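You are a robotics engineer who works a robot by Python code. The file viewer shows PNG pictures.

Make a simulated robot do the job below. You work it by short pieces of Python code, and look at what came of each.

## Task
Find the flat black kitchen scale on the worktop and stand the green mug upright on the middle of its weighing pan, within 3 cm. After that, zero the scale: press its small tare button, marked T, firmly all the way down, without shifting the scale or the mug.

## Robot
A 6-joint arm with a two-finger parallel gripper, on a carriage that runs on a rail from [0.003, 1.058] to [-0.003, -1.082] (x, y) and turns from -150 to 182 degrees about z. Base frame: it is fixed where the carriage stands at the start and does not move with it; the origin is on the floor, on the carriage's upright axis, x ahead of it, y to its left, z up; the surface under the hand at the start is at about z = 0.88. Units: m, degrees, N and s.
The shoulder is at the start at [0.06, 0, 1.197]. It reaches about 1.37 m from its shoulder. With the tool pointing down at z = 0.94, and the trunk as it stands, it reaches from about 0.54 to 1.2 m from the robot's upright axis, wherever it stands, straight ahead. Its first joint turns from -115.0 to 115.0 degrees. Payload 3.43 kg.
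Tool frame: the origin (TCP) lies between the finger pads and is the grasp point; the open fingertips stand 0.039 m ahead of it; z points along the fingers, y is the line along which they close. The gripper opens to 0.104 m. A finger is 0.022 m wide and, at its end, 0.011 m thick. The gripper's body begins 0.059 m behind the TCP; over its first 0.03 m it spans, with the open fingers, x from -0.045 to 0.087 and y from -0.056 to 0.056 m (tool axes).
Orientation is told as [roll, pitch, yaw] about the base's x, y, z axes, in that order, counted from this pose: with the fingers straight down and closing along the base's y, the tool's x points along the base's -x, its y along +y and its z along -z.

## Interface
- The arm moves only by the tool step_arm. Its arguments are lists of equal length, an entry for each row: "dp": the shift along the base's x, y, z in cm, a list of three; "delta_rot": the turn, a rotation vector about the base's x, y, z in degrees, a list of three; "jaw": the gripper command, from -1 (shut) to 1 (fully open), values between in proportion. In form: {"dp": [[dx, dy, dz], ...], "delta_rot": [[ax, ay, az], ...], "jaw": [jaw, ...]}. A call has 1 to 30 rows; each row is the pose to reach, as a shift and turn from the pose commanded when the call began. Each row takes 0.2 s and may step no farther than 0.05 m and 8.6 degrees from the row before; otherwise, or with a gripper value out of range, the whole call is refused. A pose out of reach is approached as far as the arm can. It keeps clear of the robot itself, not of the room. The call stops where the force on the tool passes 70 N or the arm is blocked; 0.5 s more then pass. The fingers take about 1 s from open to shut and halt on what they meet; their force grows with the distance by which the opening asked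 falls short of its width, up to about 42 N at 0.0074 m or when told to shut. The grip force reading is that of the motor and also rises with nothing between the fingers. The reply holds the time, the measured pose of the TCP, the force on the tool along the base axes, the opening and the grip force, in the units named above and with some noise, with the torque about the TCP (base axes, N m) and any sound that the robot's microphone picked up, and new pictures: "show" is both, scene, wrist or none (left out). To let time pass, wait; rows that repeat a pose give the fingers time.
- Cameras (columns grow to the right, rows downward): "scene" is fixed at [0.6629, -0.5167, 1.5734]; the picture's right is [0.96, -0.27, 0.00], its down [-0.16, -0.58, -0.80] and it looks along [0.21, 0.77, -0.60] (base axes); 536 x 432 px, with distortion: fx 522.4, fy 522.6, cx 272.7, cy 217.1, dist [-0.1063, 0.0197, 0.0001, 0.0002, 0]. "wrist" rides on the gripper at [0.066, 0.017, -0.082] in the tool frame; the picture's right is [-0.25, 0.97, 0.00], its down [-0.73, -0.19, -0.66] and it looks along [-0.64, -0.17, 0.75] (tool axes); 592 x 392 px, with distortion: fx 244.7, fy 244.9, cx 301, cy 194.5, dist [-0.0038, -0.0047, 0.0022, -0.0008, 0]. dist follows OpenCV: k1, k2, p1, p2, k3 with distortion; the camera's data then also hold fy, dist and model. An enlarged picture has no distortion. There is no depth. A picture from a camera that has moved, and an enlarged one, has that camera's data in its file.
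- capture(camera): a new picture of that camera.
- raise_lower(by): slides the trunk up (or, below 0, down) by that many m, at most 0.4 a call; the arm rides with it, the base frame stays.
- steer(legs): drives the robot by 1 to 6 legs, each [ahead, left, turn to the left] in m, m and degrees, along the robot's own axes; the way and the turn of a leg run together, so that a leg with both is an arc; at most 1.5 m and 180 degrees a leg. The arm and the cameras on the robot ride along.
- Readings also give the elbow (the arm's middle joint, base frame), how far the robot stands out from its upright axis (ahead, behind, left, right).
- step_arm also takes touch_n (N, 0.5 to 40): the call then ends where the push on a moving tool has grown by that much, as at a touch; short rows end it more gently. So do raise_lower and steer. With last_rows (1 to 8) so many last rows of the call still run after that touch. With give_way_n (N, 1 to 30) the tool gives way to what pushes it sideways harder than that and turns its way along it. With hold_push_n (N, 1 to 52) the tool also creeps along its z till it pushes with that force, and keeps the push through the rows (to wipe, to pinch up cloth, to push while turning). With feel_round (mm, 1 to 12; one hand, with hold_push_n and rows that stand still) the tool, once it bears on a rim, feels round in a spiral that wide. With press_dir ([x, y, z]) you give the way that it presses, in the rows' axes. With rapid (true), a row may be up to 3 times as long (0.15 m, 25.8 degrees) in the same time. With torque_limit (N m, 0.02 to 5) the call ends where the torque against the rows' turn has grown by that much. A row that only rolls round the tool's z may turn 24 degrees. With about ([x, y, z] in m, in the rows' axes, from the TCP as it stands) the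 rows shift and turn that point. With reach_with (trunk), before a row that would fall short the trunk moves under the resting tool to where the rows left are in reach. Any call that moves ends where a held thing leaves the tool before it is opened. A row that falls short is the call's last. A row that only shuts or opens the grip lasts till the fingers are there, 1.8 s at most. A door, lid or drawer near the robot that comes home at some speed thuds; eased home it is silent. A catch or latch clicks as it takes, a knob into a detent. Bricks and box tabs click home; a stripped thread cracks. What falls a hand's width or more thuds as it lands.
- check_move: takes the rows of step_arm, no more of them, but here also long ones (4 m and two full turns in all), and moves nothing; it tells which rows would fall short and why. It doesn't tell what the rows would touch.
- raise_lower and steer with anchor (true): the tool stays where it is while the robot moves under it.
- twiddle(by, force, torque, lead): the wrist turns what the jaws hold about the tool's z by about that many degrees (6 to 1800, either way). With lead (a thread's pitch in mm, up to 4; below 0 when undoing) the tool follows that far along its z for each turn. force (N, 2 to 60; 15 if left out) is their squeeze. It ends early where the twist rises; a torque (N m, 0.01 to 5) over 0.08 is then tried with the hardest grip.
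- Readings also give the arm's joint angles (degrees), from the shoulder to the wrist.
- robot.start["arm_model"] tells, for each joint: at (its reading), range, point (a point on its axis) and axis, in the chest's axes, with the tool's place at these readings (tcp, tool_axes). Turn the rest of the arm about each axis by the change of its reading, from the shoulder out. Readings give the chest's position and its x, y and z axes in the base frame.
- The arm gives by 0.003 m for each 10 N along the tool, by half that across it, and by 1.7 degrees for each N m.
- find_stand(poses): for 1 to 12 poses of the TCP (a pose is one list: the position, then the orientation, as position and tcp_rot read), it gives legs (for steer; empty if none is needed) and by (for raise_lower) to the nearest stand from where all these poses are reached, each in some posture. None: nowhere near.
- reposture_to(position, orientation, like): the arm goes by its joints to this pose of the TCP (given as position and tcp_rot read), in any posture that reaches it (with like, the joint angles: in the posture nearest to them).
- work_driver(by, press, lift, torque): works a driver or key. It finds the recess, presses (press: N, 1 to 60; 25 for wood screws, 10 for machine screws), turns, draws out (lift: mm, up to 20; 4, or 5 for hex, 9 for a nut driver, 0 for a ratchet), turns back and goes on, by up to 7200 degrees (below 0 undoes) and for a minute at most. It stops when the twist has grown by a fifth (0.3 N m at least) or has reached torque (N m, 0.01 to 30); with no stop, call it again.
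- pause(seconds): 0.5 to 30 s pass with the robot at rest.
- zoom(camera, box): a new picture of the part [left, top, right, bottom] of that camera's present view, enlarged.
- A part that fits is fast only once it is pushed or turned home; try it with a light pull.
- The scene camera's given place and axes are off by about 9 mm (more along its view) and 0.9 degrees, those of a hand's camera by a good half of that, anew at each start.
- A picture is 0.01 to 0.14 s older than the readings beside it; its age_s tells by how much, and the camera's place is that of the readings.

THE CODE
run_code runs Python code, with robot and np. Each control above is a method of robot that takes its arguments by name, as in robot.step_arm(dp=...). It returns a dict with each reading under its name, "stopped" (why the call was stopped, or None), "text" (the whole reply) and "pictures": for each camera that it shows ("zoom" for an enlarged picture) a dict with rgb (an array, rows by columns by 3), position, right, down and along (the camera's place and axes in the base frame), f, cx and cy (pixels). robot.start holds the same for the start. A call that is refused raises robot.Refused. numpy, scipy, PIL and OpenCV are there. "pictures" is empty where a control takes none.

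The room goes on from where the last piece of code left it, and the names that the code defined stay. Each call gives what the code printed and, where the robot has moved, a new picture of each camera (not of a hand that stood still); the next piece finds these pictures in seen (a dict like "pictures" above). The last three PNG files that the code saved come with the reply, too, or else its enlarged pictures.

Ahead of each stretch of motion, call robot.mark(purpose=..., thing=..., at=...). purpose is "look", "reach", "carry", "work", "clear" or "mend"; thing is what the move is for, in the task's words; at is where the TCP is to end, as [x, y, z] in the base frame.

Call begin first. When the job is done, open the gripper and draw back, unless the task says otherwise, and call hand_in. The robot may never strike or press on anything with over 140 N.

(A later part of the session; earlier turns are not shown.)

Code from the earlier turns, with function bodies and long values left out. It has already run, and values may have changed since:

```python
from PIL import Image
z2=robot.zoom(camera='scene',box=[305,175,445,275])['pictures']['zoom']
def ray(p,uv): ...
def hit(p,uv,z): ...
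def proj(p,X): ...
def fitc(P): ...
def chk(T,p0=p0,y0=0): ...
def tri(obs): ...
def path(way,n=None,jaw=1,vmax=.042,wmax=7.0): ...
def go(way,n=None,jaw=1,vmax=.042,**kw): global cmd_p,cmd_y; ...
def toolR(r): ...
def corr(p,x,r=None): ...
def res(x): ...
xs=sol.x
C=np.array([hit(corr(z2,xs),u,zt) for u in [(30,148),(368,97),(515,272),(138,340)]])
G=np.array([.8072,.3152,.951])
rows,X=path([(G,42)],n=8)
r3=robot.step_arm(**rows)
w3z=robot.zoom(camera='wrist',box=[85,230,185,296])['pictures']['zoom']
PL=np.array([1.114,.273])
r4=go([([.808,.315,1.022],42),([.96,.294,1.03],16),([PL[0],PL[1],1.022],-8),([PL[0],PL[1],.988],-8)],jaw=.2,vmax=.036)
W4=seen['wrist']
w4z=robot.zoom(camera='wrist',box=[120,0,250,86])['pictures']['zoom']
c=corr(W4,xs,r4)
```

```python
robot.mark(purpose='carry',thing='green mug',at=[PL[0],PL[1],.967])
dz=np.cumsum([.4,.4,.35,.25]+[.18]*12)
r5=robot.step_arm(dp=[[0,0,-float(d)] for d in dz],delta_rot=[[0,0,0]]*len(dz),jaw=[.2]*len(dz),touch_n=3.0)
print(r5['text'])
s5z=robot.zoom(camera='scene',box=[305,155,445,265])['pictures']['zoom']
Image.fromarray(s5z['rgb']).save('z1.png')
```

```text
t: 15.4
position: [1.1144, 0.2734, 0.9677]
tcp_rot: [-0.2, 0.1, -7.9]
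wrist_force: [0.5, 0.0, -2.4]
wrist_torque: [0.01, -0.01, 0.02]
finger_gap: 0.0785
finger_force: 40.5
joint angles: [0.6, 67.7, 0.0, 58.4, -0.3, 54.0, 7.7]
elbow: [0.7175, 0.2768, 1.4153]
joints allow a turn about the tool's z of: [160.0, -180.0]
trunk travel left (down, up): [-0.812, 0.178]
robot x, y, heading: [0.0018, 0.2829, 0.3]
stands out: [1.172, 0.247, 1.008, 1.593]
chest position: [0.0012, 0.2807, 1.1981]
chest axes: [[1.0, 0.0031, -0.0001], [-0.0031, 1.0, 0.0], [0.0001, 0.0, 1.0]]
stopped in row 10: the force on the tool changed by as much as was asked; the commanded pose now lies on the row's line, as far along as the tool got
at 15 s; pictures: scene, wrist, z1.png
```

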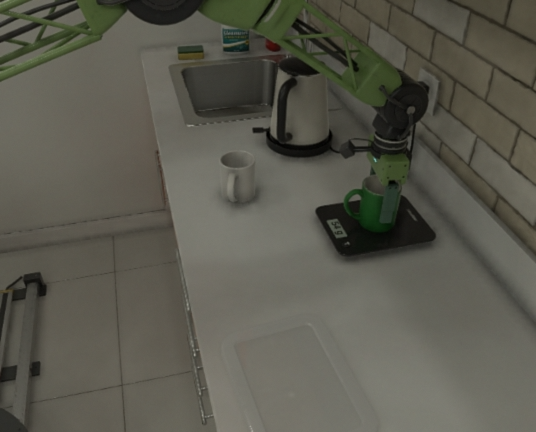

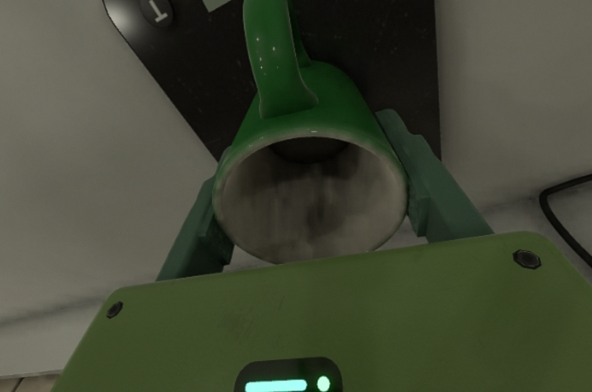

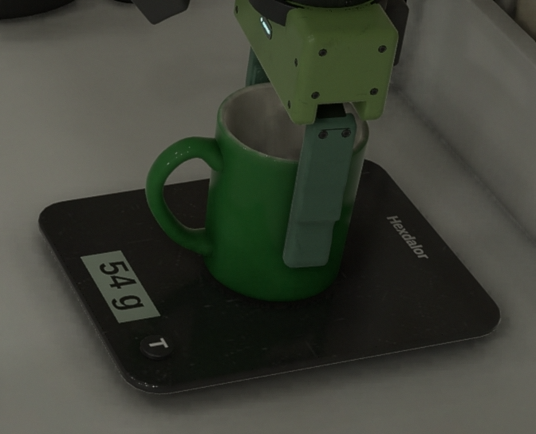

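```python
cmd_p=np.array([PL[0],PL[1],.9677])
robot.mark(purpose='clear',thing='green mug',at=[PL[0],PL[1],1.055])
dz=[0,0,0,.8,2.8,5.4,7.6,8.7];J=[.55,.85,1,1,1,1,1,1]
r6=robot.step_arm(dp=[[0,0,d] for d in dz],delta_rot=[[0,0,0]]*len(dz),jaw=J,show='both');print(r6['text'])
cmd_p=cmd_p+[0,0,.087]
W6=r6['pictures']['wrist'];Image.fromarray(W6['rgb']).save('z1.png')
if not r6['stopped'] and r6['finger_gap']>.1:
    TB=np.array([1.0256,.2203])
    robot.mark(purpose='reach',thing='tare button T',at=[TB[0],TB[1],.975])
    r7=go([([1.04,.229,1.06],22),([TB[0],TB[1],1.02],28),([TB[0],TB[1],.975],28)],n=11,jaw=[1,.3,-.5,-1,-1])
    s7z=robot.zoom(camera='scene',box=[305,180,405,265])['pictures']['zoom']
    w7z=robot.zoom(camera='wrist',box=[220,50,400,170])['pictures']['zoom']
    Image.fromarray(s7z['rgb']).save('z2.png');Image.fromarray(w7z['rgb']).save('z3.png')
```

```text
t: 18.2
position: [1.115, 0.2734, 1.0529]
tcp_rot: [-0.2, 0.1, -7.9]
wrist_force: [1.1, 0.6, 0.3]
wrist_torque: [0.02, -0.03, 0.02]
finger_gap: 0.104
finger_force: 0.0
joint angles: [0.6, 63.2, 0.0, 58.0, -0.2, 58.9, 7.7]
elbow: [0.6983, 0.2769, 1.4683]
joints allow a turn about the tool's z of: [160.0, -180.0]
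trunk travel left (down, up): [-0.812, 0.178]
robot x, y, heading: [0.0018, 0.2829, 0.3]
stands out: [1.17, 0.247, 1.008, 1.593]
chest position: [0.0012, 0.2807, 1.1981]
chest axes: [[1.0, 0.0031, -0.0001], [-0.0031, 1.0, 0.0], [0.0001, 0.0, 1.0]]
t: 21.0
position: [1.0262, 0.2214, 0.9743]
tcp_rot: [0.0, -0.1, 28.2]
wrist_force: [0.3, 0.1, 0.6]
wrist_torque: [0.01, 0.01, 0.0]
finger_gap: 0.0001
finger_force: 41.0
joint angles: [3.8, 60.4, 0.0, 77.2, 0.0, 42.3, -31.8]
elbow: [0.6821, 0.2417, 1.4979]
joints allow a turn about the tool's z of: [200.0, -140.0]
trunk travel left (down, up): [-0.812, 0.178]
robot x, y, heading: [0.0018, 0.2829, 0.3]
stands out: [1.087, 0.247, 1.008, 1.593]
chest position: [0.001, 0.2807, 1.1981]
chest axes: [[1.0, 0.0031, 0.0001], [-0.0031, 1.0, 0.0], [-0.0001, 0.0, 1.0]]
at 21 s; pictures: scene, wrist, z1.png, z2.png, z3.png
```

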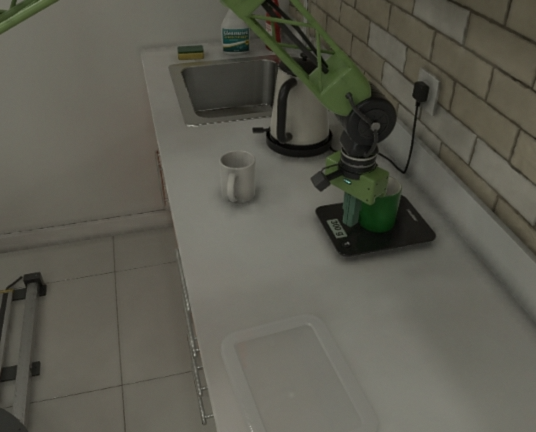

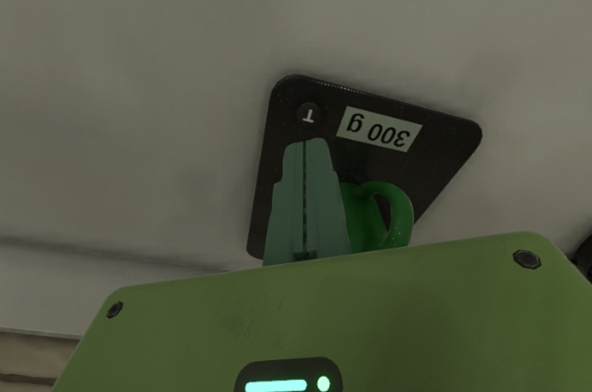

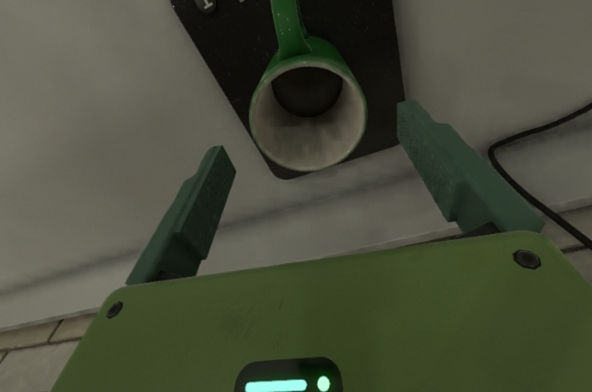

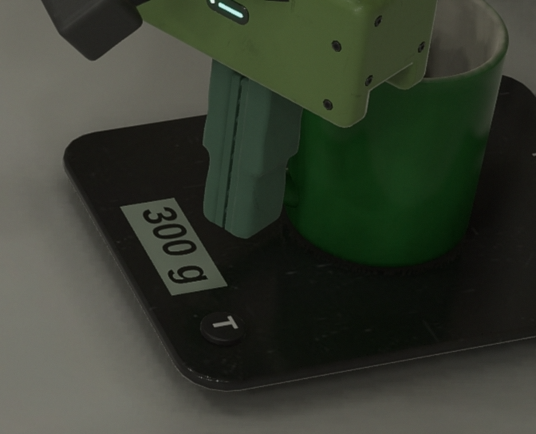

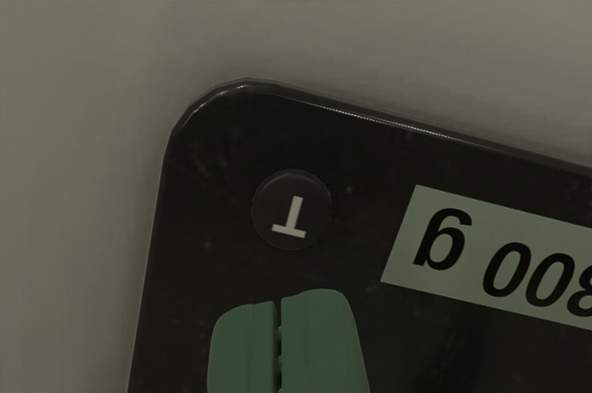

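```python
cs=corr(s7z,xs);cw=corr(w7z,xs,r7)
print('T',tri([(cs,(222,325)),(cw,(291,213))]))
print('Tbar',tri([(cs,(232,323)),(cw,(289,231))]))
print('d3',tri([(cs,(228,286)),(cw,(380,281))]),'d4',tri([(cs,(172,296)),(cw,(416,184))]))
print('tip near edge',tri([(cs,(222,229)),(cw,(278,299))]))
tcp=np.array(r7['position']);R=toolR(r7)
print(tcp+R@[.0105,0,.039],proj(cw,tcp+R@[.0105,0,.039]),proj(cs,tcp+R@[.0105,0,.039]))
print(fitc([hit(cw,u,.9) for u in [(251,212),(291,250),(332,213),(291,175)]]))
print('mug rim',fitc([hit(corr(W6,xs,r6),u,.992) for u in [(249,117),(308,57),(368,117),(308,171)]]))
```

```text
T (array([1.0243, 0.2192, 0.8997]), [0.0011, 0.0011])
Tbar (array([1.0288, 0.2198, 0.8992]), [0.0009, 0.0009])
d3 (array([1.0371, 0.2442, 0.8968]), [0.0007, 0.0007]) d4 (array([1.0132, 0.2444, 0.8965]), [0.0008, 0.0008])
tip near edge (array([1.0165, 0.2135, 0.9539]), [0.0009, 0.0009])
[1.017  0.2165 0.9353] [[293.5419 247.9567]] [[217.9638 261.0286]]
(array([1.0255, 0.2192]), np.float64(0.008680191365649334))
mug rim (array([1.1132, 0.2704]), np.float64(0.03929956367759731))
at 21 s; pictures: none, as the robot has not moved
```

```python
robot.mark(purpose='reach',thing='tare button T',at=[1.0246,.2207,.927])
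r8=go([([1.0246,.2207,.927],28)],n=6,jaw=-1)
a=robot.zoom(camera='scene',box=[315,200,395,265])['pictures']['zoom'];Image.fromarray(a['rgb']).save('z1.png')
if not r8['stopped'] and np.linalg.norm(r8['wrist_force'])<3:
    robot.mark(purpose='work',thing='tare button T',at=[1.0246,.2207,.917])
    r9=robot.step_arm(dp=[[0,0,0]]*3,delta_rot=[[0,0,0]]*3,jaw=[-1]*3,hold_push_n=12);print(r9['text'])
    s9=robot.zoom(camera='scene',box=[315,200,395,265])['pictures']['zoom']
    w9=robot.zoom(camera='wrist',box=[250,90,460,230])['pictures']['zoom']
    Image.fromarray(s9['rgb']).save('z2.png');Image.fromarray(w9['rgb']).save('z3.png')
```

```text
t: 22.5
position: [1.0254, 0.2205, 0.9264]
tcp_rot: [0.0, -0.1, 28.2]
wrist_force: [0.1, -0.4, 0.3]
wrist_torque: [-0.05, -0.03, 0.0]
finger_gap: 0.0001
finger_force: 40.7
joint angles: [3.8, 63.3, 0.0, 77.1, 0.0, 39.5, -31.8]
elbow: [0.6964, 0.2415, 1.4645]
joints allow a turn about the tool's z of: [200.0, -140.0]
trunk travel left (down, up): [-0.812, 0.178]
robot x, y, heading: [0.0018, 0.2829, 0.3]
stands out: [1.086, 0.247, 1.008, 1.593]
chest position: [-0.0004, 0.2812, 1.197]
chest axes: [[1.0, 0.0031, 0.0], [-0.0031, 1.0, -0.0001], [0.0, 0.0001, 1.0]]
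t: 23.4
position: [1.025, 0.2214, 0.9197]
tcp_rot: [-0.1, -0.1, 28.2]
wrist_force: [-1.5, 0.2, 10.4]
mean force: [-0.22, 0.04, 3.54]
wrist_torque: [-0.02, 0.03, -0.02]
finger_gap: 0.0001
finger_force: 36.6
joint angles: [3.8, 63.9, 0.0, 77.0, 0.0, 39.1, -31.8]
elbow: [0.6977, 0.2414, 1.459]
joints allow a turn about the tool's z of: [200.0, -140.0]
trunk travel left (down, up): [-0.812, 0.178]
robot x, y, heading: [0.0018, 0.2829, 0.3]
stands out: [1.086, 0.247, 1.008, 1.593]
chest position: [-0.0, 0.2799, 1.1979]
chest axes: [[1.0, 0.0031, 0.0005], [-0.0031, 1.0, 0.0], [-0.0005, 0.0, 1.0]]
heard: click
at 23 s; pictures: scene, wrist, z1.png, z2.png, z3.png
```

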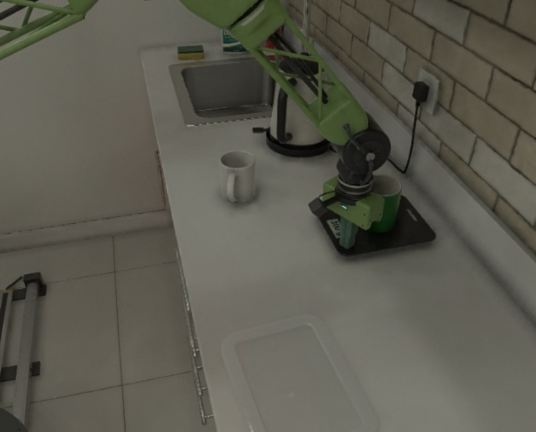

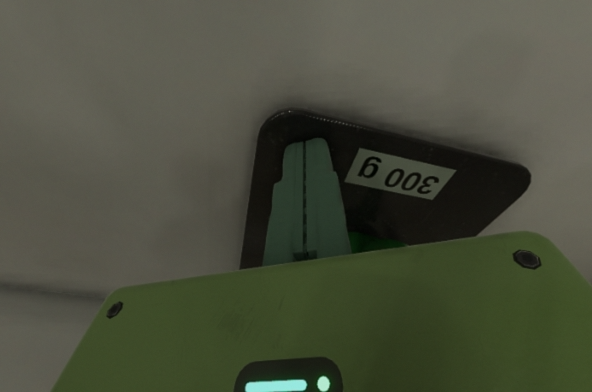

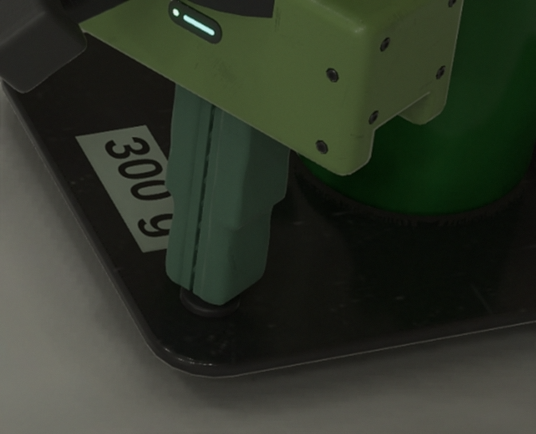

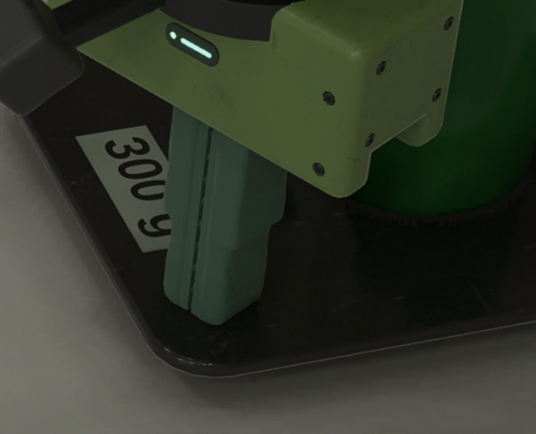

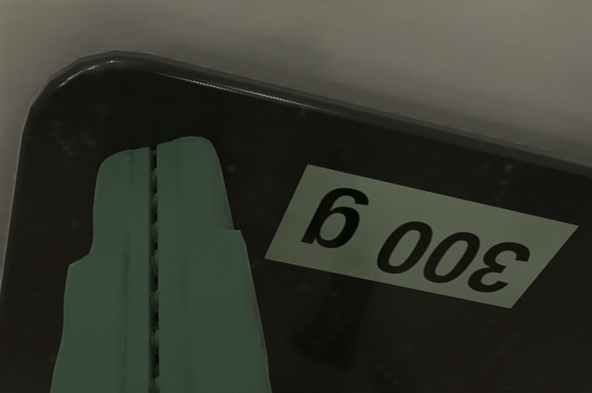

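```python
robot.mark(purpose='clear',thing='tare button T',at=[1.0246,.2207,.96])
cmd_p=np.array([1.0246,.2207,.917])
r10=go([([1.0246,.2207,.96],28)],n=5,jaw=-1)
s10=robot.zoom(camera='scene',box=[305,175,445,275])['pictures']['zoom'];Image.fromarray(s10['rgb']).save('z1.png')
```

```text
t: 24.9
position: [1.0244, 0.2205, 0.957]
tcp_rot: [0.0, -0.1, 28.2]
wrist_force: [-0.3, -0.5, 0.5]
wrist_torque: [0.0, 0.0, 0.0]
finger_gap: 0.0001
finger_force: 40.9
joint angles: [3.8, 61.4, 0.0, 77.5, 0.0, 41.1, -31.8]
elbow: [0.6887, 0.2397, 1.4846]
joints allow a turn about the tool's z of: [200.0, -140.0]
trunk travel left (down, up): [-0.812, 0.178]
robot x, y, heading: [0.0018, 0.2829, 0.3]
stands out: [1.085, 0.247, 1.008, 1.593]
chest position: [0.0012, 0.2809, 1.1975]
chest axes: [[1.0, 0.0031, -0.0002], [-0.0031, 1.0, 0.0], [0.0002, 0.0, 1.0]]
at 25 s; pictures: scene, wrist, z1.png
```

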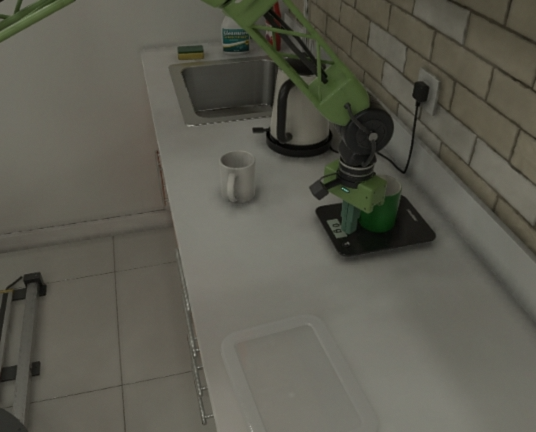

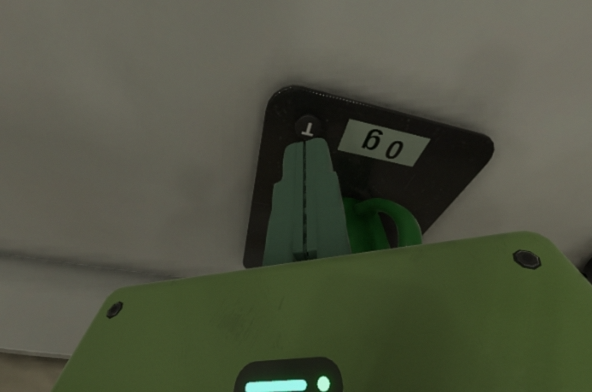

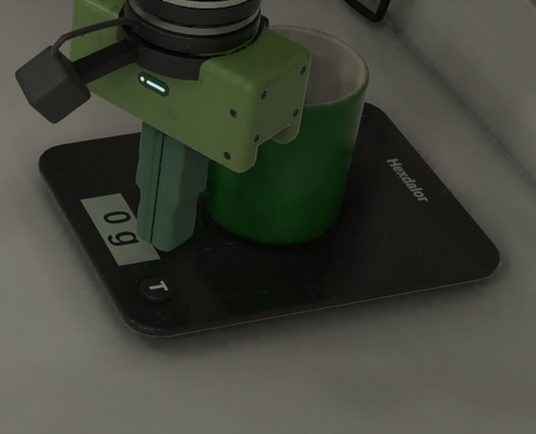

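```python
robot.mark(purpose='clear',thing='kitchen scale',at=[.94,.2,1.12])
r11=go([([1.015,.217,1.04],28),([.94,.2,1.12],28)],n=9,jaw=[-1,-1,0,1,1])
s11=robot.zoom(camera='scene',box=[305,175,445,275])['pictures']['zoom'];Image.fromarray(s11['rgb']).save('z1.png')
Image.fromarray((s11['rgb']//2+z2['rgb']//2).astype(np.uint8)).save('z2.png')
print('mug base',fitc([hit(corr(s11,xs),u,.8965) for u in [(207,215),(235,236),(275,245),(315,238),(341,215)]]),'pan middle',C.mean(0))
```

```text
t: 27.1
position: [0.938, 0.1987, 1.1168]
tcp_rot: [0.0, -0.2, 28.2]
wrist_force: [-1.0, -0.4, -0.2]
wrist_torque: [0.04, 0.0, -0.02]
finger_gap: 0.104
finger_force: 0.0
joint angles: [5.5, 46.8, 0.0, 90.3, 0.1, 42.8, -33.6]
elbow: [0.593, 0.2301, 1.6344]
joints allow a turn about the tool's z of: [200.0, -140.0]
trunk travel left (down, up): [-0.812, 0.178]
robot x, y, heading: [0.0018, 0.2829, 0.3]
stands out: [1.001, 0.247, 1.008, 1.593]
chest position: [0.0009, 0.2809, 1.1975]
chest axes: [[1.0, 0.0031, 0.0002], [-0.0031, 1.0, 0.0], [-0.0002, 0.0, 1.0]]
mug base (array([1.1152, 0.2762]), np.float64(0.039678759913014006)) pan middle [1.1098 0.2729 0.8945]
at 27 s; pictures: scene, wrist, z1.png, z2.png
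```

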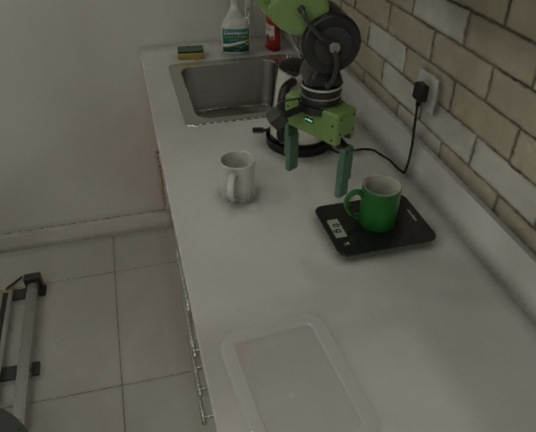

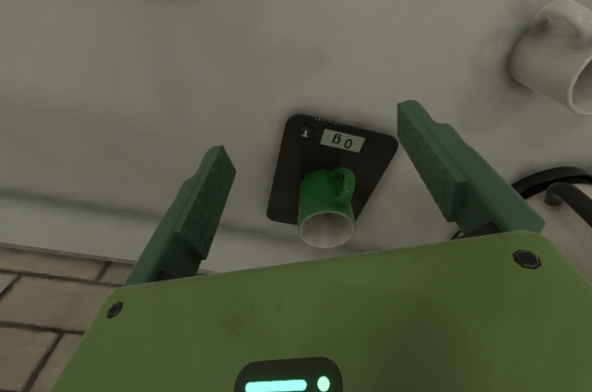

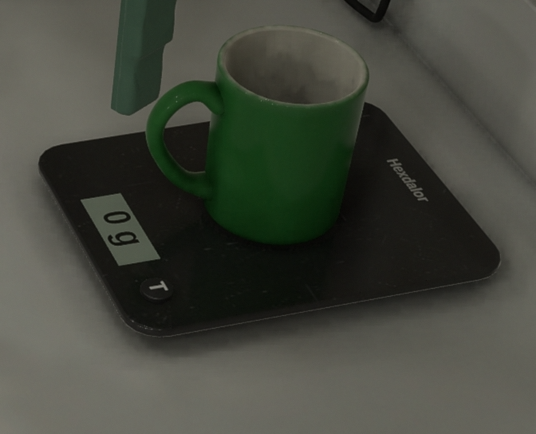

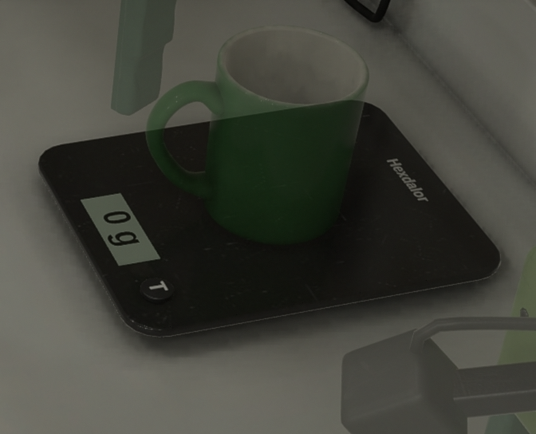

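Request:
hand_in()

```text
Handed in.
```

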